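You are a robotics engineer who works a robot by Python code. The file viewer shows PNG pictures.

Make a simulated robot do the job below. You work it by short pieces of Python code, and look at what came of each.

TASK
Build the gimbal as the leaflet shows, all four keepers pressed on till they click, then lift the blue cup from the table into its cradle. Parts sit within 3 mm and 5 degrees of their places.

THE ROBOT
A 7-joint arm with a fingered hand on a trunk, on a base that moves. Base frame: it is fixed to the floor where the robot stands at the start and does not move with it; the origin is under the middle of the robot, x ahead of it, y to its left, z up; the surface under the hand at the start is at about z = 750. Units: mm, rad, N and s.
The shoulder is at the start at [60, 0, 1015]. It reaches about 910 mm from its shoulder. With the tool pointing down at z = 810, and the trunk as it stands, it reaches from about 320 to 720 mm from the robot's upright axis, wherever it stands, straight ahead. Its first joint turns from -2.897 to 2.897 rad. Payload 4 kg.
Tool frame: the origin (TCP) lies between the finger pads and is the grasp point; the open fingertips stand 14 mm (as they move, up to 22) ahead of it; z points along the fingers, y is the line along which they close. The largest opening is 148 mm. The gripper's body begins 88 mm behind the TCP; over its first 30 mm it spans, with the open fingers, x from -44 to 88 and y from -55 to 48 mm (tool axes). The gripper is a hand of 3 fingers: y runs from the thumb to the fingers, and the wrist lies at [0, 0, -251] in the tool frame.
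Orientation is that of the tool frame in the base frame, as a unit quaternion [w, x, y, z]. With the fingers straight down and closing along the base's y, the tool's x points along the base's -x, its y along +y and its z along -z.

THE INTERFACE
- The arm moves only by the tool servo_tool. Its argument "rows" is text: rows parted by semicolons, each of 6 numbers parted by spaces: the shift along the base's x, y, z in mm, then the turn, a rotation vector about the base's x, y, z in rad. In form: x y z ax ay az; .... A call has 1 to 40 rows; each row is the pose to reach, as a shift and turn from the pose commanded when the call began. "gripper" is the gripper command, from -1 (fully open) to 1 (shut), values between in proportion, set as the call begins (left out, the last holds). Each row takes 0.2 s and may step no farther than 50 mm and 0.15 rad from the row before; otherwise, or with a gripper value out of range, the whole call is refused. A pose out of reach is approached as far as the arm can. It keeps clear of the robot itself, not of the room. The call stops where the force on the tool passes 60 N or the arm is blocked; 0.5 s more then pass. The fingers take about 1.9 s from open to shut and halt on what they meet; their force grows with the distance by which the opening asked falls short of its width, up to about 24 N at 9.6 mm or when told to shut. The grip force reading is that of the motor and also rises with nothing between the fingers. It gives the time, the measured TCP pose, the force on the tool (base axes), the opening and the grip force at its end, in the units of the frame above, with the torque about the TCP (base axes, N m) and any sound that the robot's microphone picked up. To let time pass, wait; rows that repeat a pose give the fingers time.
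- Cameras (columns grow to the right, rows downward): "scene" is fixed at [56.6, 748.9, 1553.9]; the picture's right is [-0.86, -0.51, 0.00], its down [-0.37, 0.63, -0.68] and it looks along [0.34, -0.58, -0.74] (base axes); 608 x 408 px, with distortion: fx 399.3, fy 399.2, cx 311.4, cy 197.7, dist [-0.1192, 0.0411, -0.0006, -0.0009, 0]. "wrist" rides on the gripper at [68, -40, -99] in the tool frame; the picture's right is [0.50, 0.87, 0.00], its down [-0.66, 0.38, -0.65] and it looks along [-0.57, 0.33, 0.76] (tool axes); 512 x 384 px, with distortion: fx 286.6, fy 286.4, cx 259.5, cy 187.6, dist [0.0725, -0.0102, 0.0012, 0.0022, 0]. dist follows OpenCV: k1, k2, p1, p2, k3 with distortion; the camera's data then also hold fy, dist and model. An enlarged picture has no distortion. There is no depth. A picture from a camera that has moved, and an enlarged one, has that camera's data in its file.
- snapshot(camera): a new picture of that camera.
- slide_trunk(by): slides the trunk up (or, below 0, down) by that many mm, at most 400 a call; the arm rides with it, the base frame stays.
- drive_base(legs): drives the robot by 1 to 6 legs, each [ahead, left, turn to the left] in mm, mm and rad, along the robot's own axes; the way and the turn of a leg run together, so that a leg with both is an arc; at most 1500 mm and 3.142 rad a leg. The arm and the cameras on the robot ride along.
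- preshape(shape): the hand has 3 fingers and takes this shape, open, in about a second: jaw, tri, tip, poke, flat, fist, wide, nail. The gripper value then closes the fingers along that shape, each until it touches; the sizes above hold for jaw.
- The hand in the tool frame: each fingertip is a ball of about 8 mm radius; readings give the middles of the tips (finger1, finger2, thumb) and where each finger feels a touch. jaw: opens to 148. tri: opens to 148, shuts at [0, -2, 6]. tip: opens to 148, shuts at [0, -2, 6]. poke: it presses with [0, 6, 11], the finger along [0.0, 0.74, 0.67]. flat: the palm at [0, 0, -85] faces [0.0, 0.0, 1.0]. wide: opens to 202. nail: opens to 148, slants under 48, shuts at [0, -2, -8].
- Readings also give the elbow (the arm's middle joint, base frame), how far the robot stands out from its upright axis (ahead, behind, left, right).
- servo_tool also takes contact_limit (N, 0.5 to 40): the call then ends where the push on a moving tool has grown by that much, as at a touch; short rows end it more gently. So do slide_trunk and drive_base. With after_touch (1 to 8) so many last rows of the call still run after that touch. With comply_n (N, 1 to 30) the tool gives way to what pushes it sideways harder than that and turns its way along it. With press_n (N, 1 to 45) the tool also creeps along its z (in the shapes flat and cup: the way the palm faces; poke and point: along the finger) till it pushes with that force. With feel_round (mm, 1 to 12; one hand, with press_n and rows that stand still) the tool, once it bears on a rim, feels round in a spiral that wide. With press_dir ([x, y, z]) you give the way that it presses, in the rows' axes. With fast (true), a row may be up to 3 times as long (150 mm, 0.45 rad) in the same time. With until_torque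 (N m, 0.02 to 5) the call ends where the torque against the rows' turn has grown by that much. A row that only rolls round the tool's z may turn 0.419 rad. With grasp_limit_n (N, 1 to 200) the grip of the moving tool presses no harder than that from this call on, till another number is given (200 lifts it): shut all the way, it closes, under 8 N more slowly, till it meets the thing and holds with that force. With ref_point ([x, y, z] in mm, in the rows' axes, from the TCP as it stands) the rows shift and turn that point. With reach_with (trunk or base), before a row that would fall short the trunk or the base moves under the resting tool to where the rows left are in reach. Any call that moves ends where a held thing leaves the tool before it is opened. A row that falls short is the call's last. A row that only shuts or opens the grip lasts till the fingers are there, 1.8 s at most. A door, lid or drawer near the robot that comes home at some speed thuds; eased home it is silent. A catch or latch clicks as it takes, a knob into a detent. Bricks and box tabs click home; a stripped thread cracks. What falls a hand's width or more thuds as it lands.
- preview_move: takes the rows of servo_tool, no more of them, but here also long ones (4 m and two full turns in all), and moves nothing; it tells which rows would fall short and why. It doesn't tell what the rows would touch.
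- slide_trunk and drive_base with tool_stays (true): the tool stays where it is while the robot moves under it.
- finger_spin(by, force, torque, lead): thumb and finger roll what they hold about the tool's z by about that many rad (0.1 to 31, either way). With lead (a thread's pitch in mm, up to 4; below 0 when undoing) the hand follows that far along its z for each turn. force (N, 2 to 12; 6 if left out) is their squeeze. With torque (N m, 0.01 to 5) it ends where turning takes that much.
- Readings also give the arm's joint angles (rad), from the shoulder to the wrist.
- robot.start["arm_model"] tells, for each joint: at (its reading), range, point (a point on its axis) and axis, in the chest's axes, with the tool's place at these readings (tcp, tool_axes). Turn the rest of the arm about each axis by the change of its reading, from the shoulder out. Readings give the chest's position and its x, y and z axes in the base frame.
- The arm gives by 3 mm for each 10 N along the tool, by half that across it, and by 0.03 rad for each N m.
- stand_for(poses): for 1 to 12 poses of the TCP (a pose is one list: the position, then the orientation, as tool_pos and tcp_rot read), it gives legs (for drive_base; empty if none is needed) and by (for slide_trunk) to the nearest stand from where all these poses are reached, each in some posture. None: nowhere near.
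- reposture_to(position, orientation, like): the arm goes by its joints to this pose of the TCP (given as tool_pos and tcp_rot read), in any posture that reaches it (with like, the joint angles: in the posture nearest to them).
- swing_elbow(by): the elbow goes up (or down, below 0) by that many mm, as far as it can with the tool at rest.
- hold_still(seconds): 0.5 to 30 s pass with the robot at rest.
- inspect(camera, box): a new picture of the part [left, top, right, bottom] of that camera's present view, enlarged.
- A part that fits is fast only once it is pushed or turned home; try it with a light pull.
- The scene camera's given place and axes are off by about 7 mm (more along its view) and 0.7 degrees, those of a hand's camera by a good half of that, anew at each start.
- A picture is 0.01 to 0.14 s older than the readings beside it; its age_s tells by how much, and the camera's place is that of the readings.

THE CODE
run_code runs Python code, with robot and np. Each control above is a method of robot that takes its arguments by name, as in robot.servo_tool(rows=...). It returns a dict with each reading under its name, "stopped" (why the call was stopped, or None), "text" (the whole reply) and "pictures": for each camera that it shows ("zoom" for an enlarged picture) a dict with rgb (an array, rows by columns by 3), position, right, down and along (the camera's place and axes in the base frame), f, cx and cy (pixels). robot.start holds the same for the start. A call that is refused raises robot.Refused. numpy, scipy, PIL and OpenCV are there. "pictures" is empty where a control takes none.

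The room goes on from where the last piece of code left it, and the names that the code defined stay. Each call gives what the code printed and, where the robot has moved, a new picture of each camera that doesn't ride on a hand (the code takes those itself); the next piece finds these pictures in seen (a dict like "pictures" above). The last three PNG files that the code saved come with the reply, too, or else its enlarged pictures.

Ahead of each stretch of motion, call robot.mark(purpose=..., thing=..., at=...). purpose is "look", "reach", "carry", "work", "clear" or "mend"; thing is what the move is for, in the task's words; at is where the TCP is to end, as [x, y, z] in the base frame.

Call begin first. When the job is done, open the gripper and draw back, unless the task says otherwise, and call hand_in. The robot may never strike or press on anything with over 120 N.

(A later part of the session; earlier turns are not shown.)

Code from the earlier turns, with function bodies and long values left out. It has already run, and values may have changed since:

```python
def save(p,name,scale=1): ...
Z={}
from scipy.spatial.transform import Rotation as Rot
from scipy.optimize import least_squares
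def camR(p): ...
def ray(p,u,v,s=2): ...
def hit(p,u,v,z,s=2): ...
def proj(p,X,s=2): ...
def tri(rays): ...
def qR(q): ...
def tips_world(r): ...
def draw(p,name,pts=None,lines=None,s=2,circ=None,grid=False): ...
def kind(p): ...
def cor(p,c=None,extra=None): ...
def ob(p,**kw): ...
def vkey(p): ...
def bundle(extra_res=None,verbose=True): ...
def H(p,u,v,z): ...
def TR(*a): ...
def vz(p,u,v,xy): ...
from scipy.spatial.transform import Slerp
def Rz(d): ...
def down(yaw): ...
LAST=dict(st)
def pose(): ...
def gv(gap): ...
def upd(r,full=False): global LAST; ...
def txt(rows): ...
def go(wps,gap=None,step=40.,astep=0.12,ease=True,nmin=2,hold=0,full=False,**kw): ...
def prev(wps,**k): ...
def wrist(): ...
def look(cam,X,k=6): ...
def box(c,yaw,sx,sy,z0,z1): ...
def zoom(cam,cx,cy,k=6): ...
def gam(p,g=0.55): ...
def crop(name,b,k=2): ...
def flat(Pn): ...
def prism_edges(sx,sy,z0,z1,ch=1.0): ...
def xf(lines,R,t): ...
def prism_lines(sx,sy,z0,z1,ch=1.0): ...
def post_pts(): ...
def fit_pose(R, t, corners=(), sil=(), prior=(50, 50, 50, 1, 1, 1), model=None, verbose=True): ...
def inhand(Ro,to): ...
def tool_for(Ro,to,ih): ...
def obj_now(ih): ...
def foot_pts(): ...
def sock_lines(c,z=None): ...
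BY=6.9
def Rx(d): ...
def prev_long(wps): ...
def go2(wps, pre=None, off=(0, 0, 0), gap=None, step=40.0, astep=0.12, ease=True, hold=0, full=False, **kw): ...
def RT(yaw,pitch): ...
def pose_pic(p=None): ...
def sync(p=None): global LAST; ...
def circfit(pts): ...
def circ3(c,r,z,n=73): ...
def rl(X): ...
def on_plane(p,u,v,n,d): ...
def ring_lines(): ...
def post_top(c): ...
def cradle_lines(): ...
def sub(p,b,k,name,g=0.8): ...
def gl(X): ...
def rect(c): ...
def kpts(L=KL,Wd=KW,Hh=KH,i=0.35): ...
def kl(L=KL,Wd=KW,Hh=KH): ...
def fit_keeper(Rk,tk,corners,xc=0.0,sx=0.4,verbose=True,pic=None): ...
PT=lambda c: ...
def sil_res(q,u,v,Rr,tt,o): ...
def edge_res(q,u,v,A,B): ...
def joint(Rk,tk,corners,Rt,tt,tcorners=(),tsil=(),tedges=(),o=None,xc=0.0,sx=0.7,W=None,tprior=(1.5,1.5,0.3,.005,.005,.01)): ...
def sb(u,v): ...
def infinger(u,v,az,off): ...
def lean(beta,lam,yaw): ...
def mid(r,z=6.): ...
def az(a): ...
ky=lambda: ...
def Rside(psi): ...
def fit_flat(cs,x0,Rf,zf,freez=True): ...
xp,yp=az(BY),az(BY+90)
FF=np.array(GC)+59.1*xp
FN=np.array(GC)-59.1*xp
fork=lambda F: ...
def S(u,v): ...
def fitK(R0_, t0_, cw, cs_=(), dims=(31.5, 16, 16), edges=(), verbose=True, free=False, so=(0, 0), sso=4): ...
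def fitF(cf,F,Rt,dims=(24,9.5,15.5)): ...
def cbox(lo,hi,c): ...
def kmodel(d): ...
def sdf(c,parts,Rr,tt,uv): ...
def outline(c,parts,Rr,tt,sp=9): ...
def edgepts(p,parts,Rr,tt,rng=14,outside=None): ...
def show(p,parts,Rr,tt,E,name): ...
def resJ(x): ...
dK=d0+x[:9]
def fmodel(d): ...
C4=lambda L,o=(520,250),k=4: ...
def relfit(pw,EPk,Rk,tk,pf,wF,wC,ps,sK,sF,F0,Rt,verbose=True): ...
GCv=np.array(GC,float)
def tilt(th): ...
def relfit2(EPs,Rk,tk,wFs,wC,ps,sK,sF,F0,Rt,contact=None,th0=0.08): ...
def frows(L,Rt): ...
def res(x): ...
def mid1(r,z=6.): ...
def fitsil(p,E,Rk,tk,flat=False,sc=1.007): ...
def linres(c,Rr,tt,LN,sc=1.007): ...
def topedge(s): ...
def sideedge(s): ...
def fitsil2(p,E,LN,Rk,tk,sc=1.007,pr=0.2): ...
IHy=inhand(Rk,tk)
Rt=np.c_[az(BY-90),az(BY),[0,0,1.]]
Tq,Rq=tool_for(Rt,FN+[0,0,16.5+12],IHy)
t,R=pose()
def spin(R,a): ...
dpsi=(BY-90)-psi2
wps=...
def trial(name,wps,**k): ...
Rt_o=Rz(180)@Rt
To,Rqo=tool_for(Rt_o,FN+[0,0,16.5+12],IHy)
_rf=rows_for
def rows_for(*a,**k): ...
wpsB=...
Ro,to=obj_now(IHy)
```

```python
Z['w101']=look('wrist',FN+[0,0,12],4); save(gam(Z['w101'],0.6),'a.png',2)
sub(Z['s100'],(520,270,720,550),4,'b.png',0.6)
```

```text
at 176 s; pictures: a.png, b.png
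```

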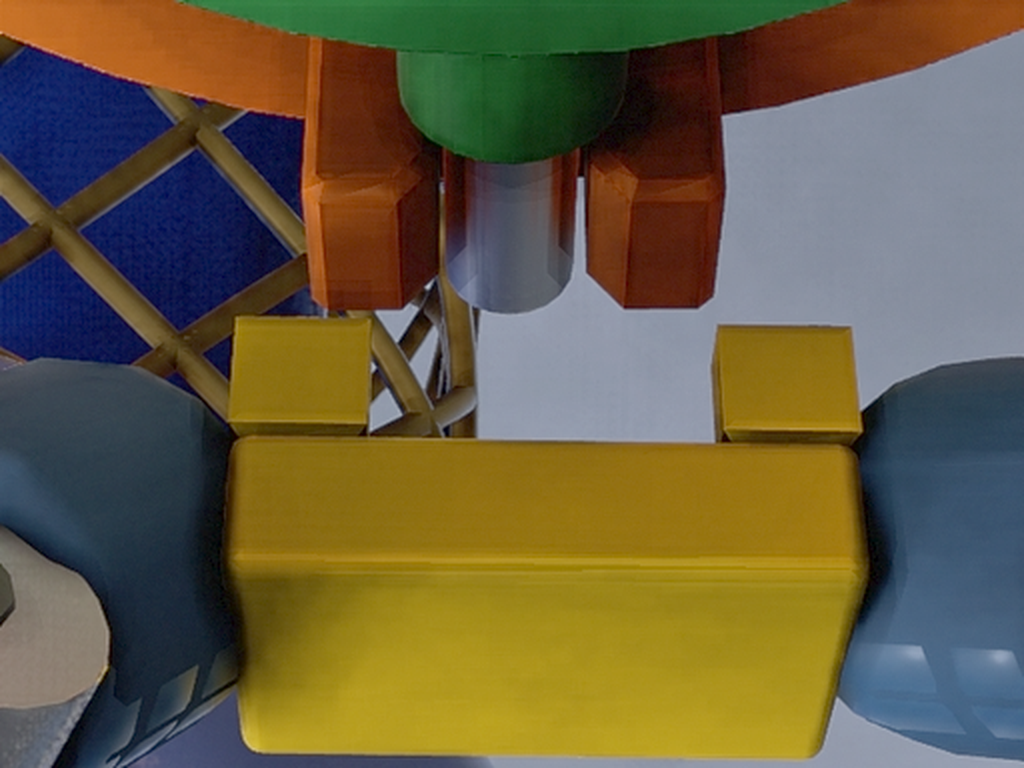

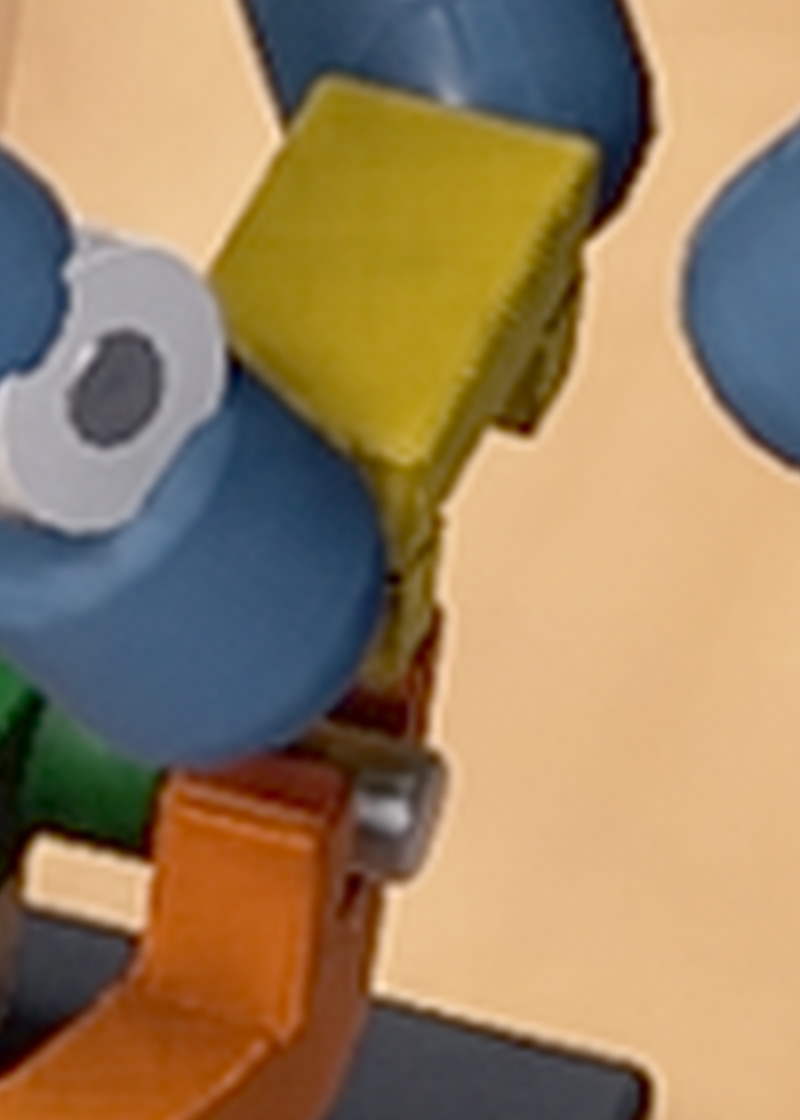

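```python
def relfit3(pw,EK,LN,Rk,tk,wF,ps,sK,sF,F0,Rt,contact=None,th=0.0,sth=0.006,fl=()):
    partsK=kmodel(dK); cw_=cor(pw); cs_=(cor(ps) if ps is not None else None)
    def un(x):
        T=tilt(th+x[18]); return Rot.from_rotvec(x[3:6]).as_matrix()@Rk,tk+x[:3],GCv+T@(F0-GCv)+x[6:9],x[9:12],x[12:14],1.008+x[14],np.array([11.97,4.78,0.8])+x[15:18],T@Rt
    def res(x):
        Rr,tt,F,dl,so,sc,df,Rf=un(x); pk=[V*sc for V in partsK]
        out=[x[6:9]/0.6,dl/1.0,so/3,[x[14]/0.005],x[15:18]/np.array([.1,.1,.2]),[x[18]/sth]]
        out+=[sdf(cw_,pk,Rr,tt-dl,EK)/2,linres(cw_,Rr,tt-dl,LN,sc)/2.5,sdf(cw_,fmodel(df),Rf,F-dl,wF)/2]
        if cs_ is not None: out+=[sdf(cs_,pk,Rr,tt,sK+so)/1.0,sdf(cs_,fmodel(df),Rf,F,sF+so)/1.0]
        if contact is not None:
            zz=[(Rf.T@(tt+Rr@np.array([sx*12,sy*5,-dK[6]*sc])-F))[2] for sx in(-1,1) for sy in(-1,1)]; out.append([(min(zz)-contact)/0.3])
        return np.concatenate(out)
    s=least_squares(res,np.zeros(19),x_scale=[1,1,1,.02,.02,.02]+[1]*8+[.01,1,1,1,.02],loss='soft_l1'); Rr,tt,F,dl,so,sc,df,Rf=un(s.x)
    print('prior res',s.fun[:13].round(1),'\nrest',s.fun[13:].round(1)); print('dl',dl,'so',so,'sc',sc,'df',df,'theta',np.degrees(th+s.x[18]))
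    print('rel rot',np.degrees(Rot.from_matrix(Rf.T@Rr).as_rotvec()),'legs centre rel fork',Rf.T@(tt+Rr@[0,0,-dK[6]*sc]-F),'\n')
    return Rr,tt-dl,F-dl,Rf
p=Z['w101']
EK=np.array([(250,317),(350,318),(735,325),(840,327),(233,335),(230,400),(371,335),(369,410),(713,370),(716,420),(854,345),(860,405),(390,438),(540,441),(700,443),(280,753),(540,756),(800,758),(239,700),(241,730),(834,710),(826,740)],float)
LN=[(*topedge(1),300,568),(*topedge(1),820,575),(*sideedge(1),300,552),(*sideedge(1),820,559)]
wF=np.array([(309,45),(305,120),(303,175),(306,235),(311,290),(345,309),(390,309),(640,308),(690,308),(716,280),(722,225),(724,170),(719,50)],float)
o=(520,270)
sK=C4([(308,92),(262,180),(222,255),(360,77),(470,110),(580,138),(598,180),(585,270),(575,350),(545,410),(480,440),(450,500),(440,560),(425,640)],o)
sF=C4([(157,820),(152,880),(442,625),(435,700)],o)
Rk5,tk5,F5,Rf5=relfit3(p,EK,LN,Ro,to,wF,Z['s100'],sK,sF,FN+[0,0,.4],Rt)
_=relfit3(p,EK,LN,Ro,to,wF,None,sK,sF,FN+[0,0,.4],Rt)
show(p,kmodel(dK),Rk5,tk5,EK,'a.png')
```

```text
prior res [-0.2 -0.   0.4  0.4  0.1 -1.4  0.1 -0.1 -0.4 -0.1  0.9 -0.5  0.2] 
rest [-0.9 -0.7 -1.5 -1.7  1.5  0.5 -1.  -1.5 -1.7 -1.9  0.9  1.  -0.6 -1.  -0.8 -0.6 -1.  -1.8 -0.3  0.6 -0.  -0.1  3.   3.1  0.5  0.7  0.3  0.3 -0.2
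 -0.3 -0.2  0.1  0.1 -0.   0.   0.1 -0.3 -0.5  0.7 -0.1 -1.3 -2.2  1.3 -0.1 -0.2  0.4 -0.3 -0.3 -1.4 -0.9 -0.  -0.8  0.5  0.9 -0.  -0.2  1. ]
dl [ 0.44  0.11 -1.41] so [ 0.32 -0.29] sc 1.0060629447923508 df [11.96  4.87  0.71] theta 0.08382081984057592
rel rot [-1.03 -0.17 -1.16] legs centre rel fork [ 1.32 -0.01 12.82] 

prior res [-0.3 -0.1  0.5  0.6  0.1 -1.2 -0.  -0.  -0.   0.1  0.3 -0.4  0.2] 
rest [-0.7 -0.4 -1.1 -1.3  1.6  0.5 -1.  -1.5 -1.8 -1.9  1.   1.1 -0.7 -1.1 -0.9 -0.9 -1.4 -2.3 -0.5  0.4 -0.2 -0.3  2.4  2.8 -0.   0.3  0.4  0.4 -0.1
 -0.3 -0.3  0.1  0.2 -0.   0.   0.  -0.3 -0.4  0.9]
dl [ 0.56  0.1  -1.23] so [-0. -0.] sc 1.0079999703016982 df [11.98  4.81  0.73] theta 0.06807260988418924
rel rot [-1.49 -0.28 -1.07] legs centre rel fork [ 1.34 -0.08 12.79]
at 176 s; pictures: a.png
```

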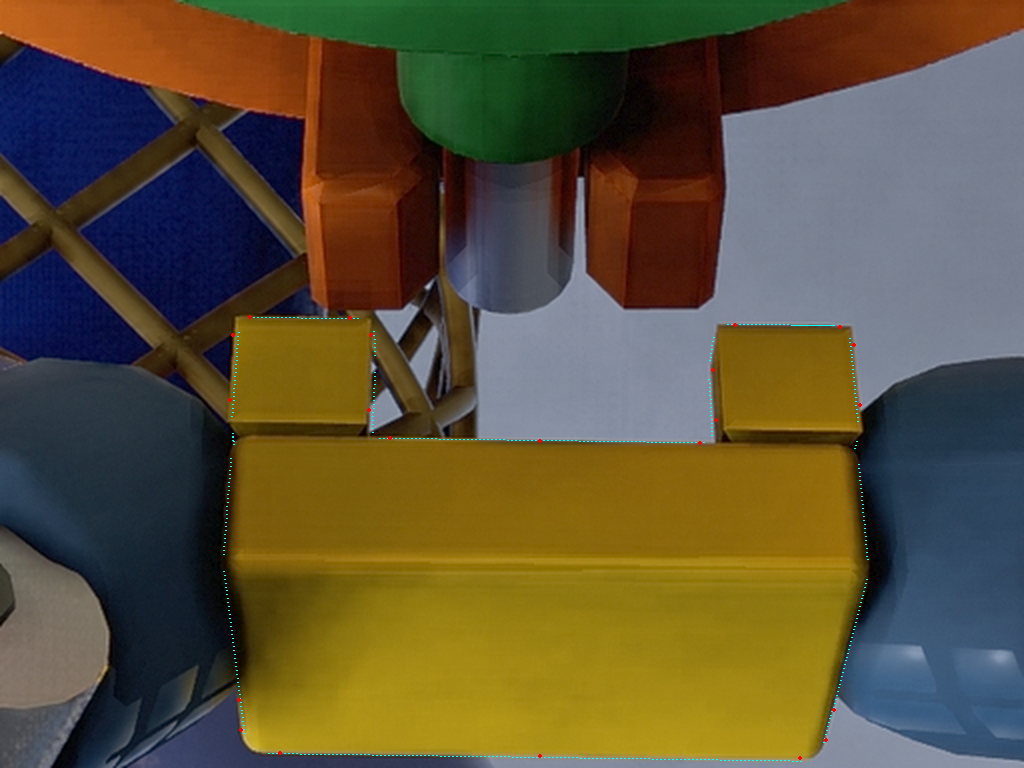

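```python
sync(p); IHy=inhand(Rk5,tk5)
Tq,Rq=tool_for(Rt,F5+[0,0,16.6+2.2],IHy); print(Tq-pose()[0])
go([(Tq+[0,0,4],Rq),(Tq,Rq)],step=4,astep=0.05,ease=False)
Z['w103']=look('wrist',FN+[0,0,6],4); p=Z['w103']; sync(p); Ro,to=obj_now(IHy); print(Rt.T@(to-F5))
Z['s103']=look('scene',FN+[0,0,8],6)
show(p,kmodel(dK),Ro,to,[],'a.png'); sub(Z['s103'],(520,290,720,550),4,'b.png',0.6)
```

```text
[ -0.59   1.02 -10.74]
t 176.5 pos [338.1 -76.7 901.4] rpy [  9.47 -17.84 156.26] F [0.5, 0.2, -0.1] M [-0.02, -0.01, 0.0] gap 32.6 grip 1.8 stop None {'touch': [[19.8, 8.0, 6.9], None, [2.3, -19.7, 6.1]], "joints allow a turn about the tool's z of": [2.443, -4.887]}
[-0.81  0.55 17.23]
at 177 s; pictures: scene, a.png, b.png
```

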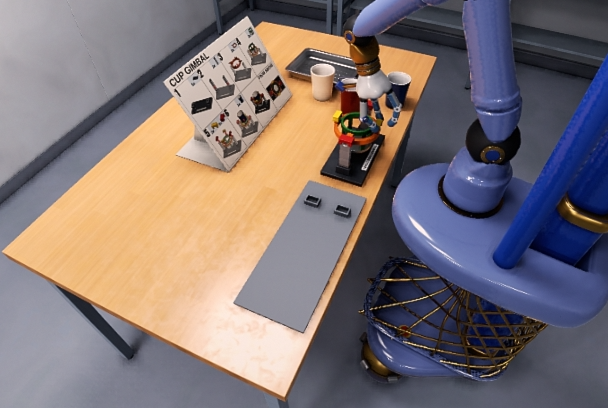

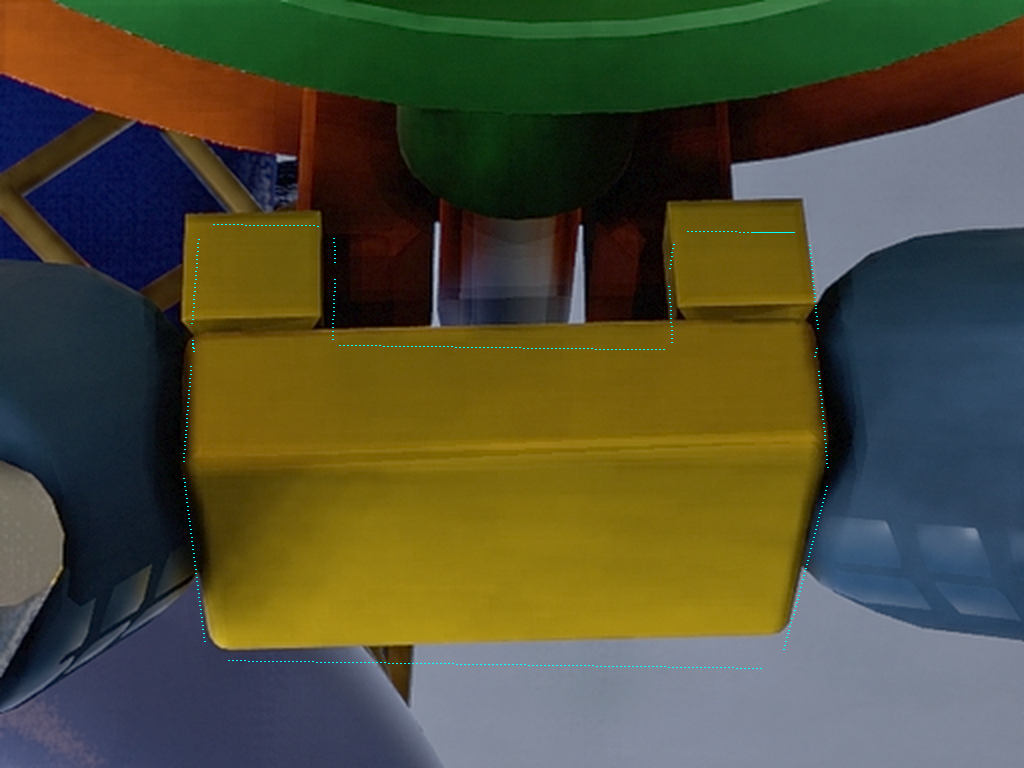

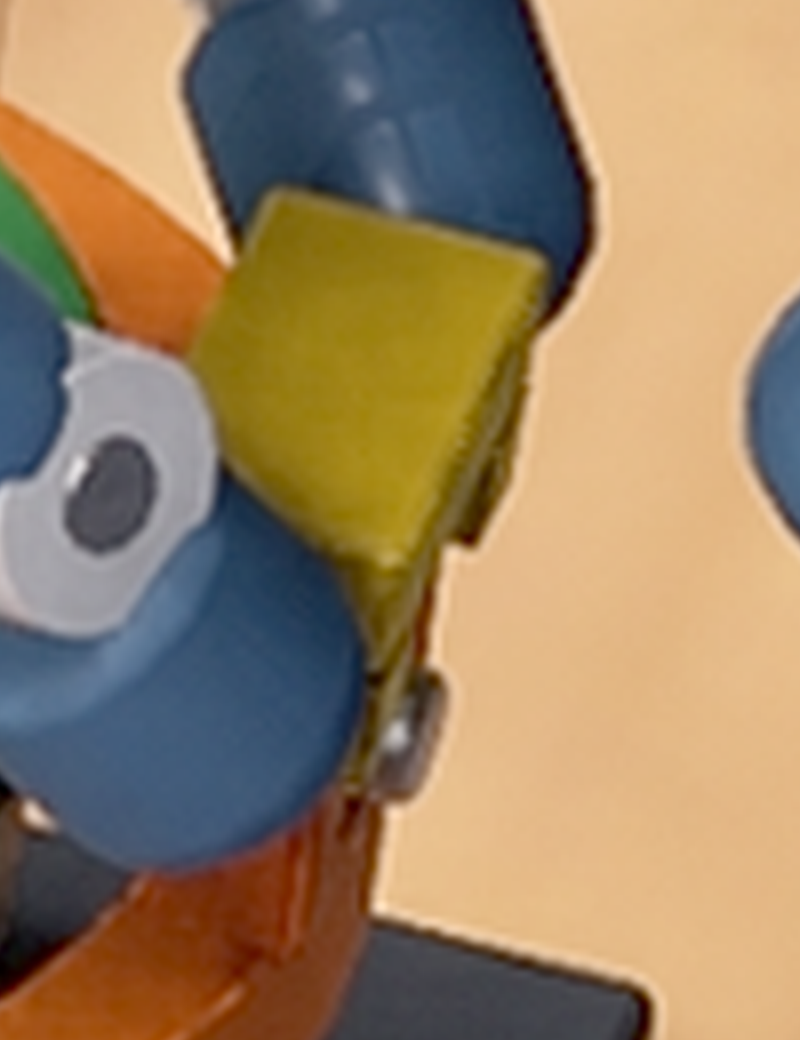

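```python
p1=Z['w101']; dz=F5[2]-875.9
def onplane(p,u,v,X0,n):
    o,d=ray(cor(p),u,v); return o+d*((X0-o)@n)/(d@n)
feat=[H(p1,515,52,874.2+dz),H(p1,512,162,874.2+dz),onplane(p1,442,180,F5-4.8*Rt[:,1],Rt[:,1]),onplane(p1,581,178,F5-4.8*Rt[:,1],Rt[:,1])]
print([(Rt.T@(x-F5)).round(1) for x in feat])
def relfit4(pw,EK,LN,Rk,tk,wF,fuv,ps,sK,sF,F,Rt,contact=None,th=0.,sth=1e-4):
    partsK=kmodel(dK); cw_=cor(pw); cs_=(cor(ps) if ps is not None else None); df=(11.96,4.85,0.72); sc=1.006; pk=[V*sc for V in partsK]
    def un(x):
        T=tilt(th+x[11]); G=GCv+[0,0,dz]; return Rot.from_rotvec(x[3:6]).as_matrix()@Rk,tk+x[:3],x[6:9],x[9:11],G+T@(F-G),T@Rt,[G+T@(f_-G) for f_ in feat]
    def res(x):
        Rr,tt,dl,so,F_,Rf,ft=un(x)
        out=[dl/1.5,so/5,[x[11]/sth],sdf(cw_,pk,Rr,tt-dl,EK)/2,linres(cw_,Rr,tt-dl,LN,sc)/2.5,sdf(cw_,fmodel(df),Rf,F_-dl,wF)/2]
        for i,(X,uv) in enumerate(zip(ft,fuv)):
            if uv is not None: e=(proj(cw_,X-dl)[0]-uv)/2; out.append(e[1:] if i<2 else e)
        if cs_ is not None: out+=[sdf(cs_,pk,Rr,tt,sK+so)/1.0,sdf(cs_,fmodel(df),Rf,F_,sF+so)/1.0]
        if contact is not None:
            zz=[(Rf.T@(tt+Rr@np.array([sx*12,sy*5,-dK[6]*sc])-F_))[2] for sx in(-1,1) for sy in(-1,1)]; out.append([(min(zz)-contact)/0.3])
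        return np.concatenate(out)
    s=least_squares(res,np.zeros(12),x_scale=[1,1,1,.02,.02,.02]+[1]*5+[.02],loss='soft_l1'); Rr,tt,dl,so,F_,Rf,ft=un(s.x)
    print(s.fun.round(1)); print('dl',dl,'so',so,'theta',np.degrees(th+s.x[11])); print('rel rot',np.degrees(Rot.from_matrix(Rf.T@Rr).as_rotvec()),'legs centre rel fork',Rf.T@(tt+Rr@[0,0,-dK[6]*sc]-F_),'\n')
    return Rr,tt-dl,F_-dl,Rf
EK=np.array([(200,213),(305,211),(682,200),(790,199),(185,235),(182,305),(321,230),(322,300),(665,235),(669,290),(806,225),(814,290),(345,328),(500,325),(655,321),(240,649),(500,641),(760,633),(203,595),(208,625),(800,590),(793,618)],float)
LN=[(*topedge(1),260,468),(*topedge(1),780,447),(*sideedge(1),260,453),(*sideedge(1),780,432)]
wF=np.array([(303,95),(299,150),(296,200),(727,110),(731,160),(733,195)],float)
fuv=[(515,113),(517,219),(436,222),(581,225)]
o=(520,290)
sK=C4([(262,205),(228,280),(195,350),(310,190),(420,220),(530,250),(548,290),(530,380),(515,470),(490,525),(400,715),(370,785)],o)
sF=C4([(440,570),(433,640),(137,880)],o)
Rk6,tk6,F6,Rf6=relfit4(p,EK,LN,Ro,to,wF,fuv,Z['s103'],sK,sF,F5,Rt)
_=relfit4(p,EK,LN,Ro,to,wF,fuv,None,sK,sF,F5,Rt)
```

```text
[array([-0. , 13. , -1.7]), array([-0.1,  5.5, -1.7]), array([ -4.3,  -4.8, -11.2]), array([  4.3,  -4.8, -11.3])]
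[-0.6 -0.2  0.4  0.4 -0.5 -0.  -0.4 -1.  -1.4 -2.6  0.2  0.5 -0.9 -1.4 -1.4 -1.6  0.4  0.1  0.5 -0.3 -0.7 -0.6 -0.8 -1.   0.3  0.5  0.7  0.2  2.1
  4.3 -0.8  1.3 -0.2  0.2  0.2 -0.5 -0.1 -0.3 -1.8 -0.4 -0.5  1.6 -0.7  0.9 -0.5 -1.2 -1.6  0.8  0.2 -0.4 -0.1 -0.2 -0.3 -0.9 -0.7 -0.  -0.1  0.9
  1.4]
dl [-0.91 -0.25  0.65] so [ 2.13 -2.69] theta -0.00016112390132288378
rel rot [1.08 2.16 1.96] legs centre rel fork [-1.12  0.52  0.42] 

[-0.5 -0.1  0.6 -0.  -0.  -0.  -0.1 -0.7 -1.  -2.1  0.4  0.4 -1.1 -1.5 -1.3 -1.7  0.5  0.3  0.2 -0.6 -0.9 -1.  -1.4 -1.9  0.   0.2  0.4 -0.1  1.1
  3.5 -1.8  0.6 -0.   0.4  0.4 -0.3  0.1 -0.1 -1.7 -0.4 -0.4  1.6 -0.8  0.8]
dl [-0.73 -0.22  0.83] so [-0. -0.] theta -0.00013933482144856934
rel rot [0.35 1.94 2.11] legs centre rel fork [-1.1   0.59  0.65]
at 177 s; pictures: none, as the robot has not moved
```

```python
sync(p); IHy=inhand(Rk6,tk6); t,R=pose()
Tq,Rq=tool_for(Rt,F6+[0,0,16.55],IHy); d=Tq-t; rv=Rot.from_matrix(Rq@R.T).as_rotvec(); print(d,np.degrees(rv))
rows=np.array([np.r_[d[:2]*0.7,d[2]+0.9,rv*0.7]]+[np.r_[d[:2],d[2]+z,rv] for z in (0.7,-0.6,-2,-3.5,-5)])
r=upd(robot.servo_tool(rows=txt(rows),contact_limit=2))
Z['w105']=look('wrist',FN+[0,0,2],4); p=Z['w105']; sync(p); Ro,to=obj_now(IHy); print(Rt.T@(to-F6))
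Z['s105']=look('scene',FN+[0,0,8],6)
show(p,kmodel(dK),Ro,to,[],'a.png'); draw(cor(gam(Z['s105'],0.8)),'b.png',lines=fork(FN)+fork(FF))
```

```text
[-0.05  0.03 -0.31] [-2.27  0.82 -1.96]
t 178.2 pos [339.7 -75.3 895.5] rpy [ 11.83 -17.58 153.97] F [-0.5, 0.6, 0.7] M [0.02, -0.02, 0.01] gap 32.6 grip 4.9 stop None {'touch': [[18.9, 8.2, 6.1], None, [4.2, -18.5, 6.2]], "joints allow a turn about the tool's z of": [2.443, -5.061]}
[-0.46  0.52 11.24]
at 178 s; pictures: scene, a.png, b.png
```

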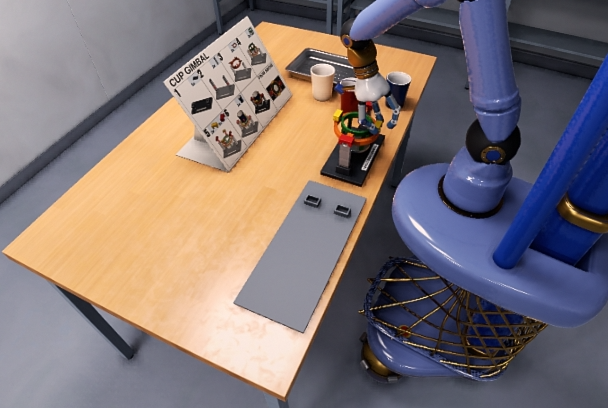

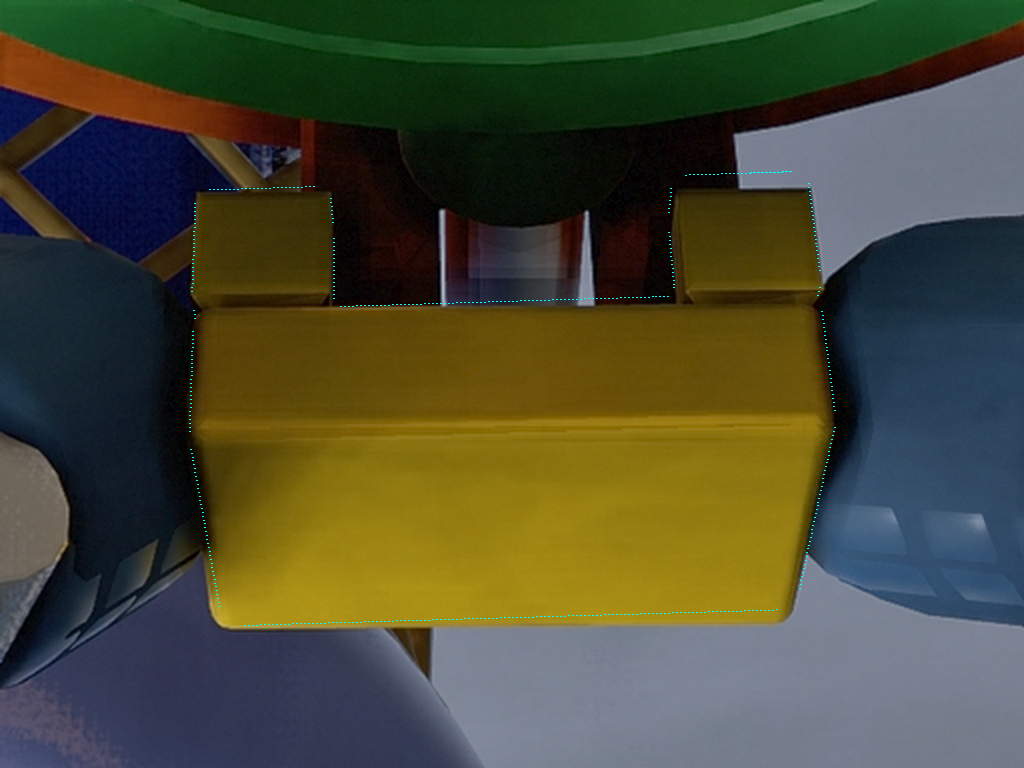

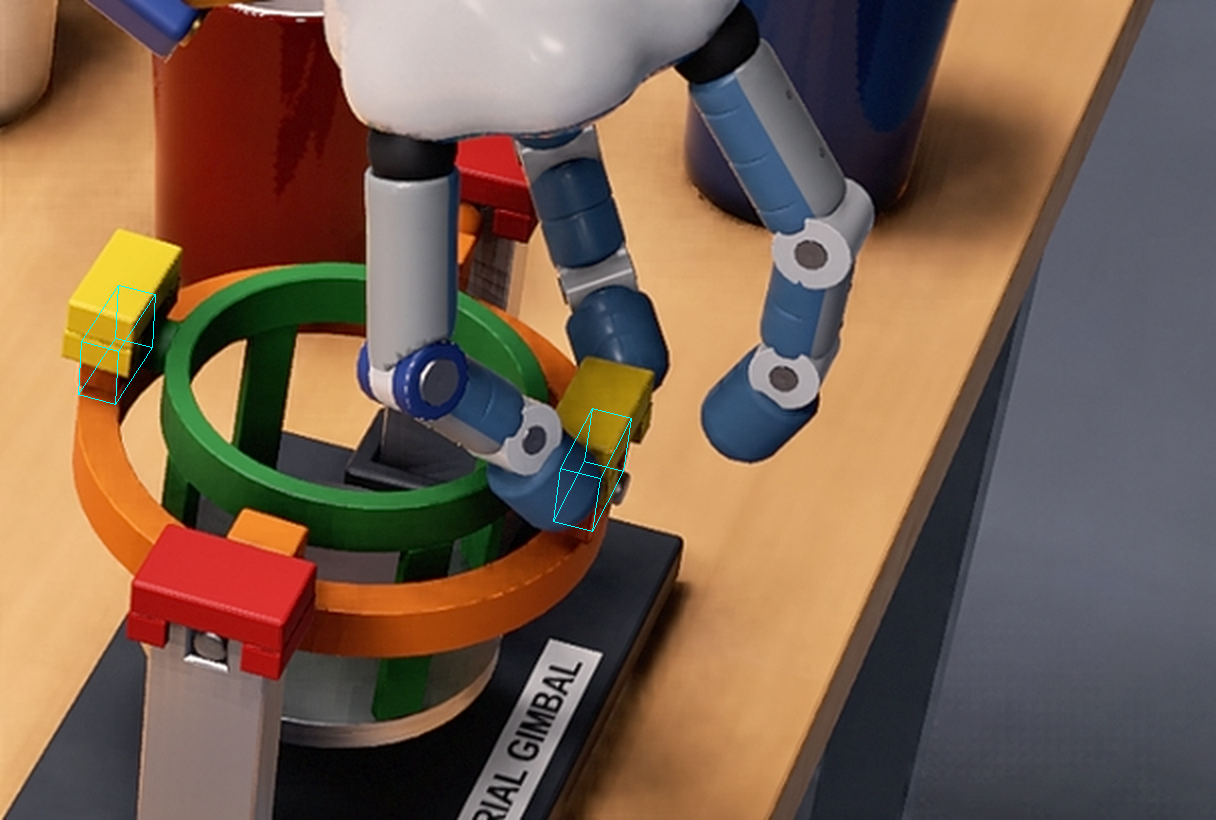

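```python
EK=np.array([(210,192),(318,191),(690,189),(800,188),(195,215),(192,285),(333,210),(334,285),(673,225),(676,280),(814,215),(822,280),(360,307),(500,306),(665,305),(250,629),(500,625),(760,622),(209,580),(213,605),(802,575),(795,605)],float)
LN=[(*topedge(1),260,441),(*topedge(1),780,430),(*sideedge(1),260,426),(*sideedge(1),780,415)]
wF=np.array([(302,125),(300,160),(299,185),(734,120),(737,160),(739,182)],float)
fuv=[(518,133),(519,227),(442,210),(587,211)]
Rk7,tk7,F7,Rf7=relfit4(p,EK,LN,Ro,to,wF,fuv,None,None,None,F5,Rt,contact=-0.1,th=-0.085,sth=0.02)
_=relfit4(p,EK,LN,Ro,to,wF,fuv,None,None,None,F5,Rt,contact=None,th=-0.085,sth=0.02)
sub(Z['s105'],(520,330,720,570),4,'b.png',0.6)
save(gam(p,0.45),'a.png',2)
```

```text
[-0.3  0.4  0.3 -0.   0.   0.2 -0.3 -0.4 -1.5 -1.7  1.1  1.  -0.3 -0.3 -1.4 -1.1  0.6  0.1  0.  -0.3 -0.8 -0.8 -1.2 -1.  -0.1 -0.4 -0.4 -0.3  1.6
  3.4 -1.3  0.5  0.2  1.2  1.7  0.5  0.2  0.1 -0.4  0.5 -0.7  0.6 -0.8 -2.8 -3.5]
dl [-0.39  0.62  0.52] so [-0.  0.] theta -4.609416664934005
rel rot [-6.71 -0.21 -1.05] legs centre rel fork [-1.28  0.78 -0.52] 

[-0.5  0.4  0.1 -0.  -0.   0.3 -0.2 -0.3 -1.4 -1.5  1.3  0.9 -0.6 -0.4 -1.2 -1.2  0.7  0.6 -0.1 -0.4 -0.8 -0.3 -1.  -1.2 -0.  -0.2 -0.2 -0.3  1.3
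  3.4 -1.6  0.5 -0.4  0.6  1.   0.1 -0.2 -0.2 -0.3  0.8 -1.   0.9 -0.7 -2.4]
dl [-0.82  0.53  0.1 ] so [-0. -0.] theta -4.56978835080795
rel rot [-6.76 -0.65 -0.59] legs centre rel fork [-1.17  0.15 -1.03]
at 178 s; pictures: b.png, a.png
```

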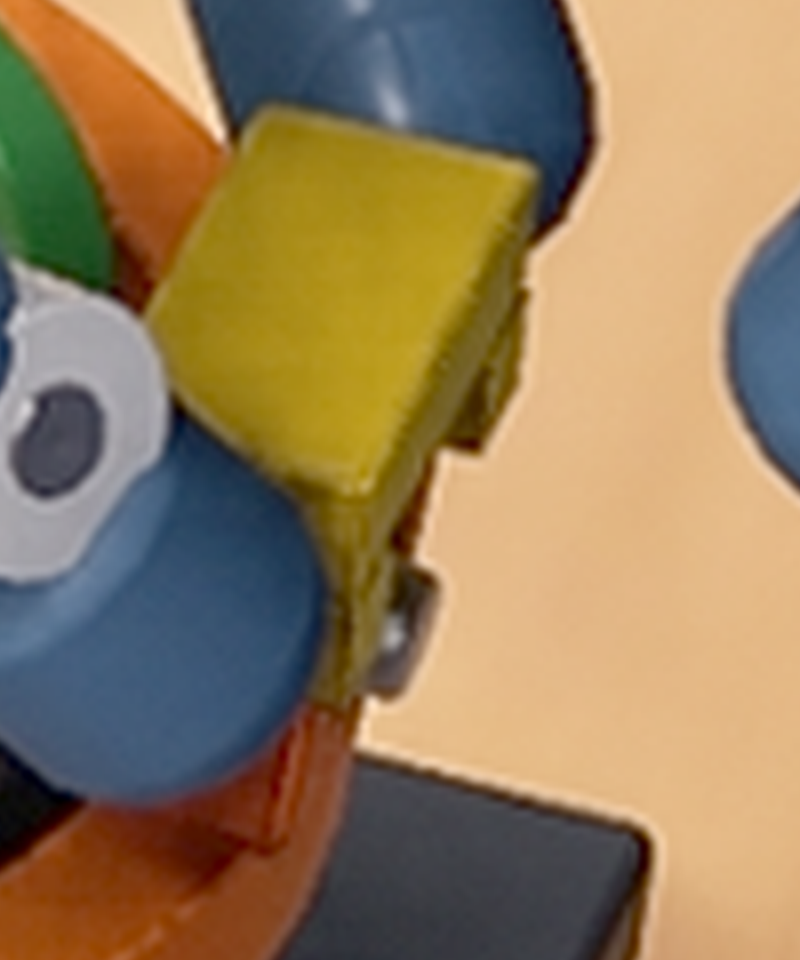

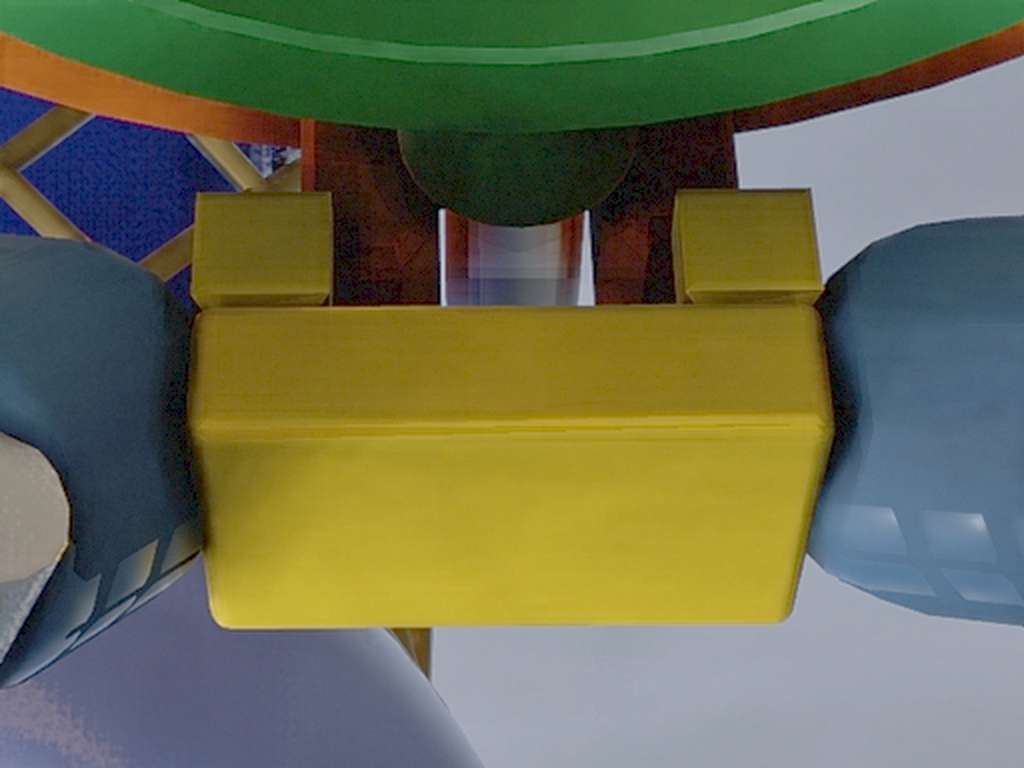

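```python
sync(p); t,R=pose(); legs=tk7+Rk7@[0,0,-16.6]
L=[(0.4,-0.1,0.3,0.5),(0.8,-0.25,0.6,1.0),(1.15,-0.4,0.8,1.5),(1.45,-0.5,1.0,1.8)]
rows=[]
for x_,y_,z_,ro in L:
    Q=Rot.from_rotvec(np.radians(ro)*Rt[:,0]); rows.append(np.r_[legs+Rt@[x_,y_,z_]+Q.apply(t-legs)-t,Q.as_rotvec()])
r=upd(robot.servo_tool(rows=txt(np.array(rows))))
Z['w107']=look('wrist',FN+[0,0,2],4); p=Z['w107']; sync(p); Ro,to=obj_now(IHy); print(Rt.T@(to-F6))
Z['s107']=look('scene',FN+[0,0,8],6)
save(gam(p,0.5),'a.png',2); draw(cor(gam(Z['s107'],0.8)),'b.png',lines=fork(FN)+fork(FF))
```

```text
t 179.5 pos [338.1 -77.  896. ] rpy [ 10.91 -15.87 154.12] F [-0.4, 1.2, 0.1] M [0.03, -0.01, 0.0] gap 32.5 grip 2.0 stop None {'touch': [[19.3, 7.9, 5.6], None, [3.3, -19.4, 6.7]], "joints allow a turn about the tool's z of": [2.443, -4.887]}
[ 0.97 -0.24 13.21]
at 180 s; pictures: scene, a.png, b.png
```

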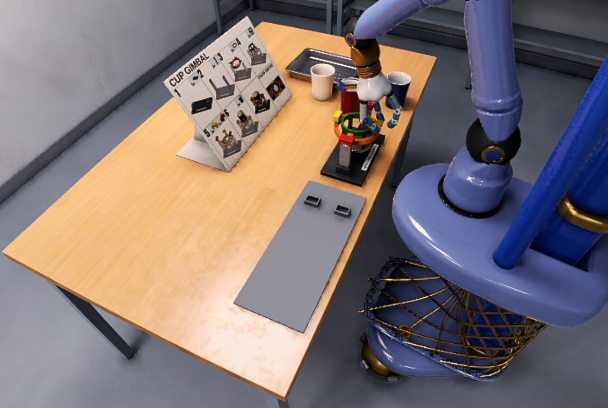

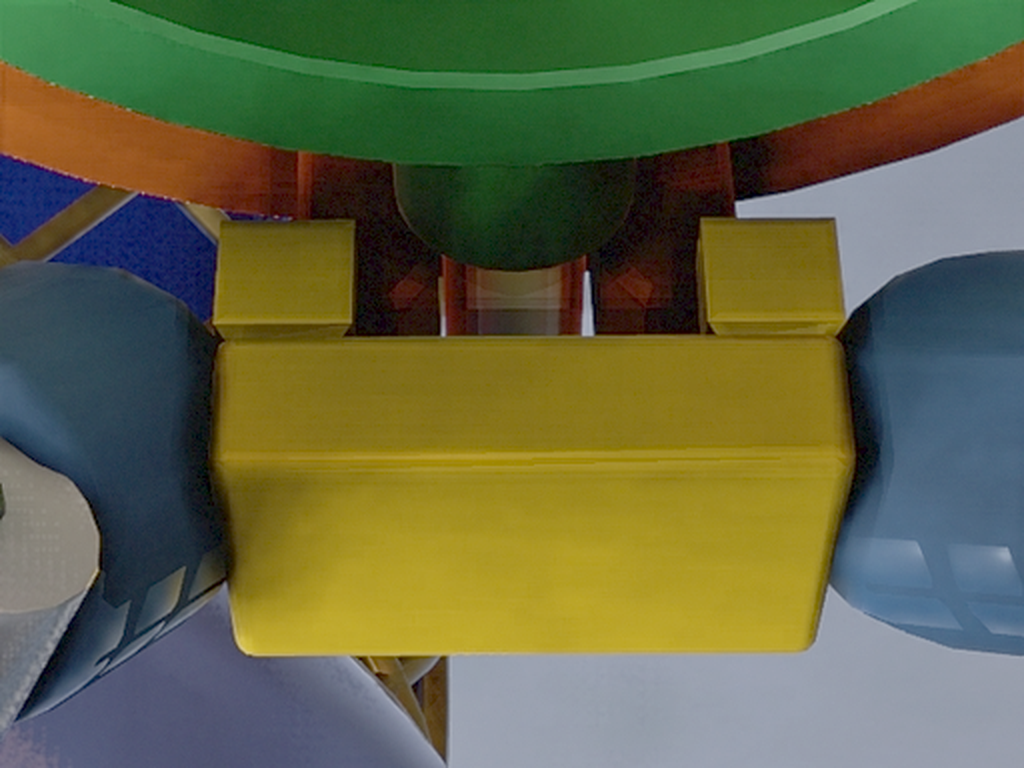

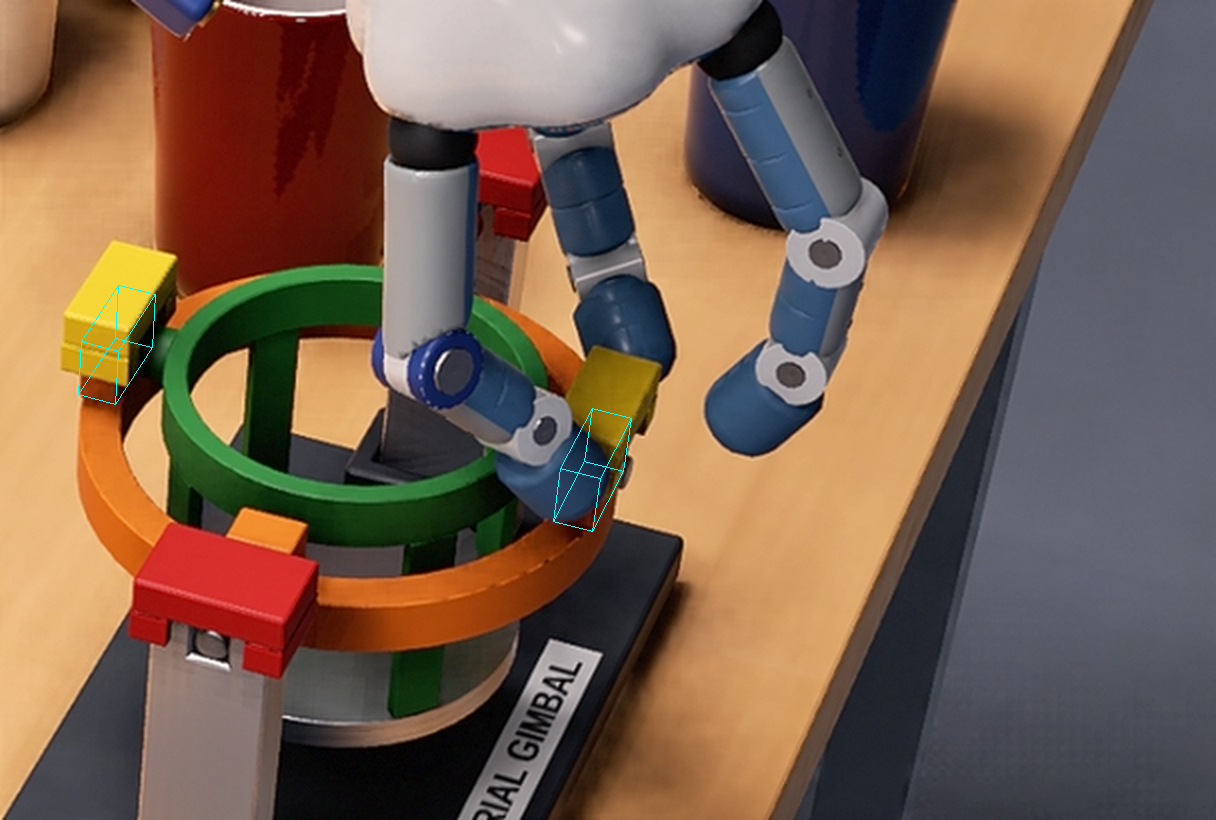

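```python
Rpr=lean(BY-90,10,BY-180)
Gt=np.r_[GCv[:2],886.3+10.5]
Tpr=Gt-Rpr@np.array([0,34.1,6.]); print(Tpr)
t=sync(); R=pose()[1]
robot.mark(purpose='clear',thing='second yellow keeper',at=[float(x) for x in t+[0,0,26]])
go2([(t+[0,0,26],None)],pre=2,gap=54,step=13)
Z['s108']=look('scene',GCv,6); save(gam(Z['s108'],0.8),'b.png',2)
Z['w108']=look('wrist',FN+[0,0,2],3.5); save(gam(Z['w108'],0.6),'a.png',2)
sync(); prev([(Tpr+[-25,-15,30],lean(-40,12,-185)),(Tpr+[0,0,12],Rpr)],step=20)
```

```text
[403.24 -38.7  908.63]
t 182.1 pos [338.5 -78.  920.7] rpy [ 11.02 -15.84 154.11] F [0.2, 0.3, 0.3] M [0.01, 0.01, 0.01] gap 54.5 grip 0.1 stop None {"joints allow a turn about the tool's z of": [1.222, -4.887]}
every row is in reach
fingertips at the last pose, as now bent (base frame): [[433.0, -52.0, 912.0], [373.0, -59.0, 913.0], [397.0, -4.0, 922.0]]
at 182 s; pictures: scene, b.png, a.png
```

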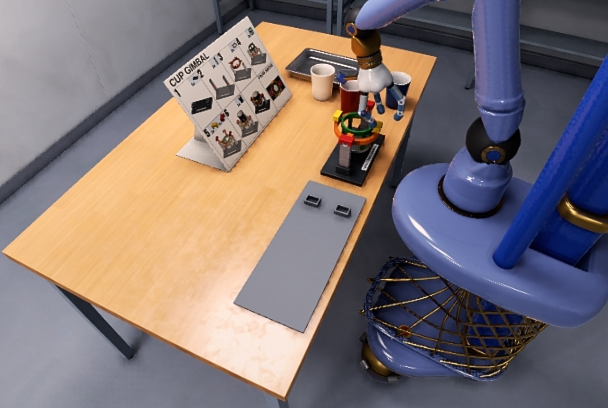

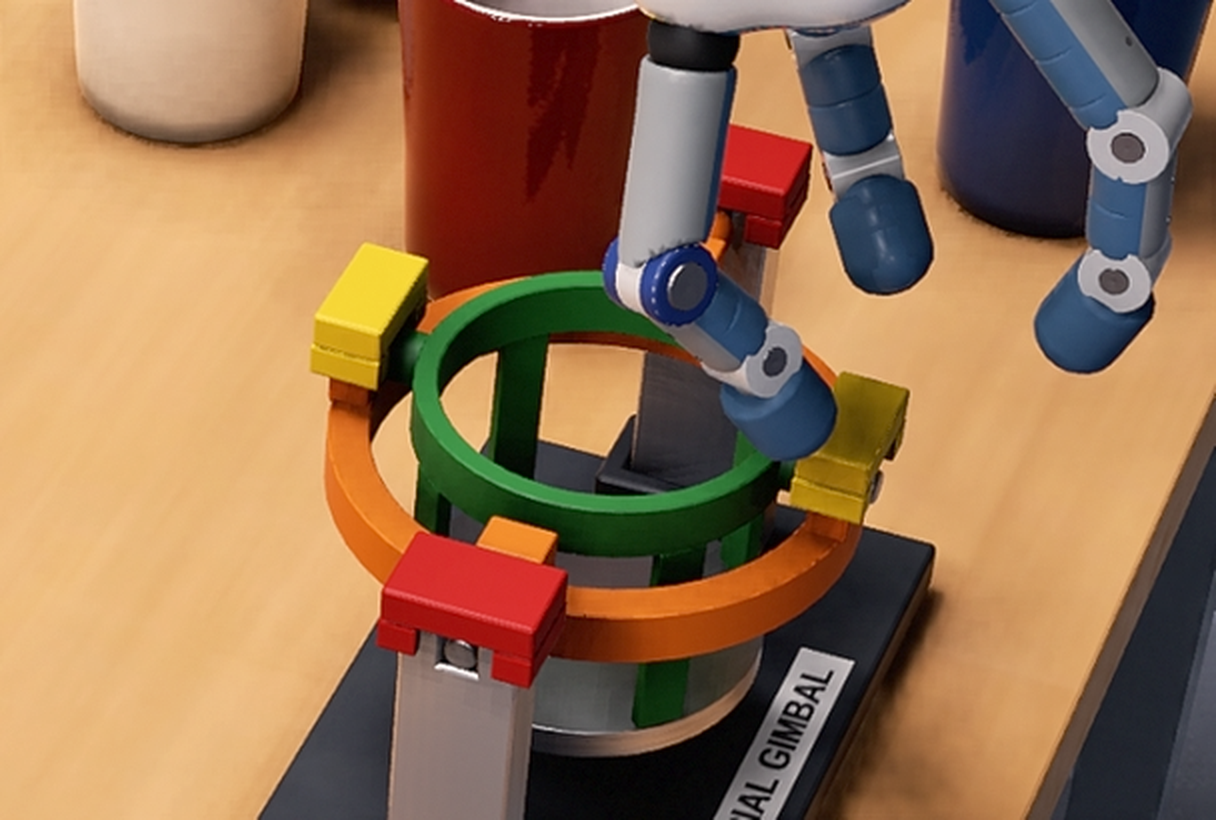

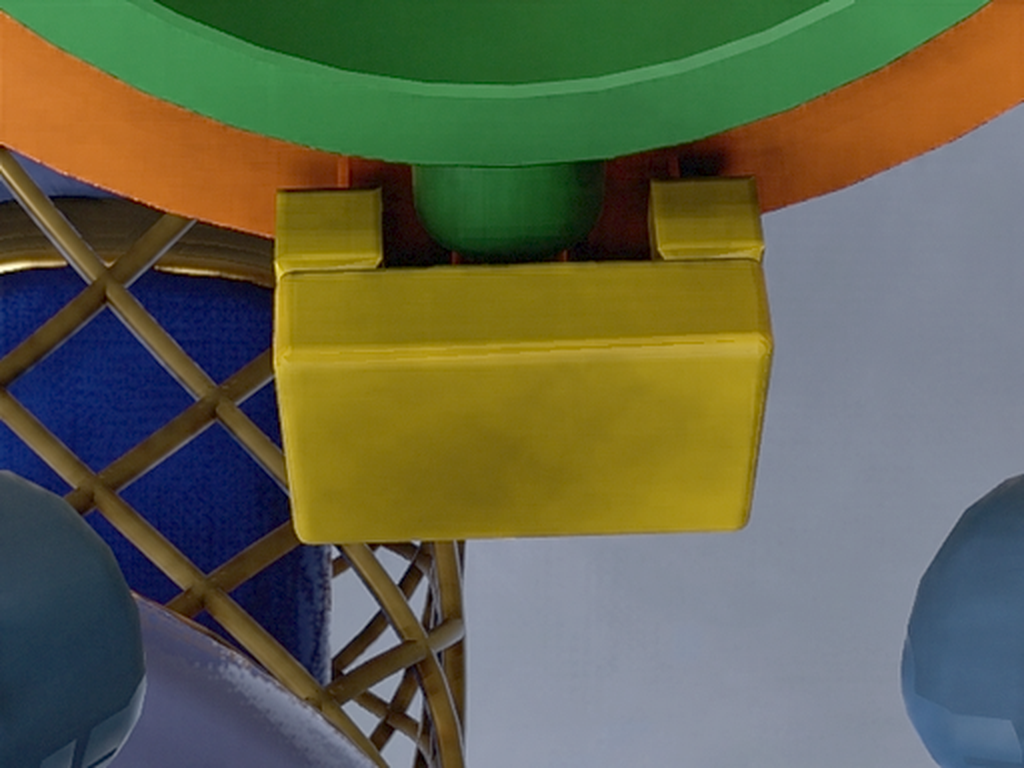

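```python
robot.mark(purpose='work',thing='both yellow keepers: press till they click',at=[float(x) for x in Tpr-[0,0,4]])
go([(Tpr+[-35,-22,32],lean(-30,13,-190)),(Tpr+[0,0,11],Rpr)],gap=120,step=18)
w=wrist(); sync(w); t,R=pose(); tips=np.array(LAST['fingertips'])@R.T+t
Rg=np.c_[xp,yp,[0,0,1.]]; print(LAST['fingertips'],'\n',(tips-GCv*[1,1,0])@Rg)
kb=lambda F,z: xf(box((0,0),0,31.6,17,-16.5,0),Rt,np.r_[F[:2],z])
draw(cor(gam(w,0.75)),'a.png',lines=kb(FF,886.3)+kb(FN,886.3),pts=tips)
Z['s109']=look('scene',GCv+[0,0,20],5); draw(cor(gam(Z['s109'],0.8)),'b.png',lines=kb(FF,886.3)+kb(FN,886.3),pts=tips)
```

```text
t 184.0 pos [400.8 -38.  920.8] rpy [ -10.02   -0.32 -173.18] F [-0.7, -0.5, -0.8] M [0.03, 0.01, 0.0] gap 117.7 grip 0.2 stop None {"joints allow a turn about the tool's z of": [2.793, -4.014]}
[[58.7, 33.9, 5.9], [-59.1, 33.6, 6.5], [0.1, -68.2, 6.0]] 
 [[ 57.36  -0.78 908.09]
 [-60.44  -0.19 908.37]
 [ -0.95  99.9  926.02]]
at 184 s; pictures: scene, a.png, b.png
```

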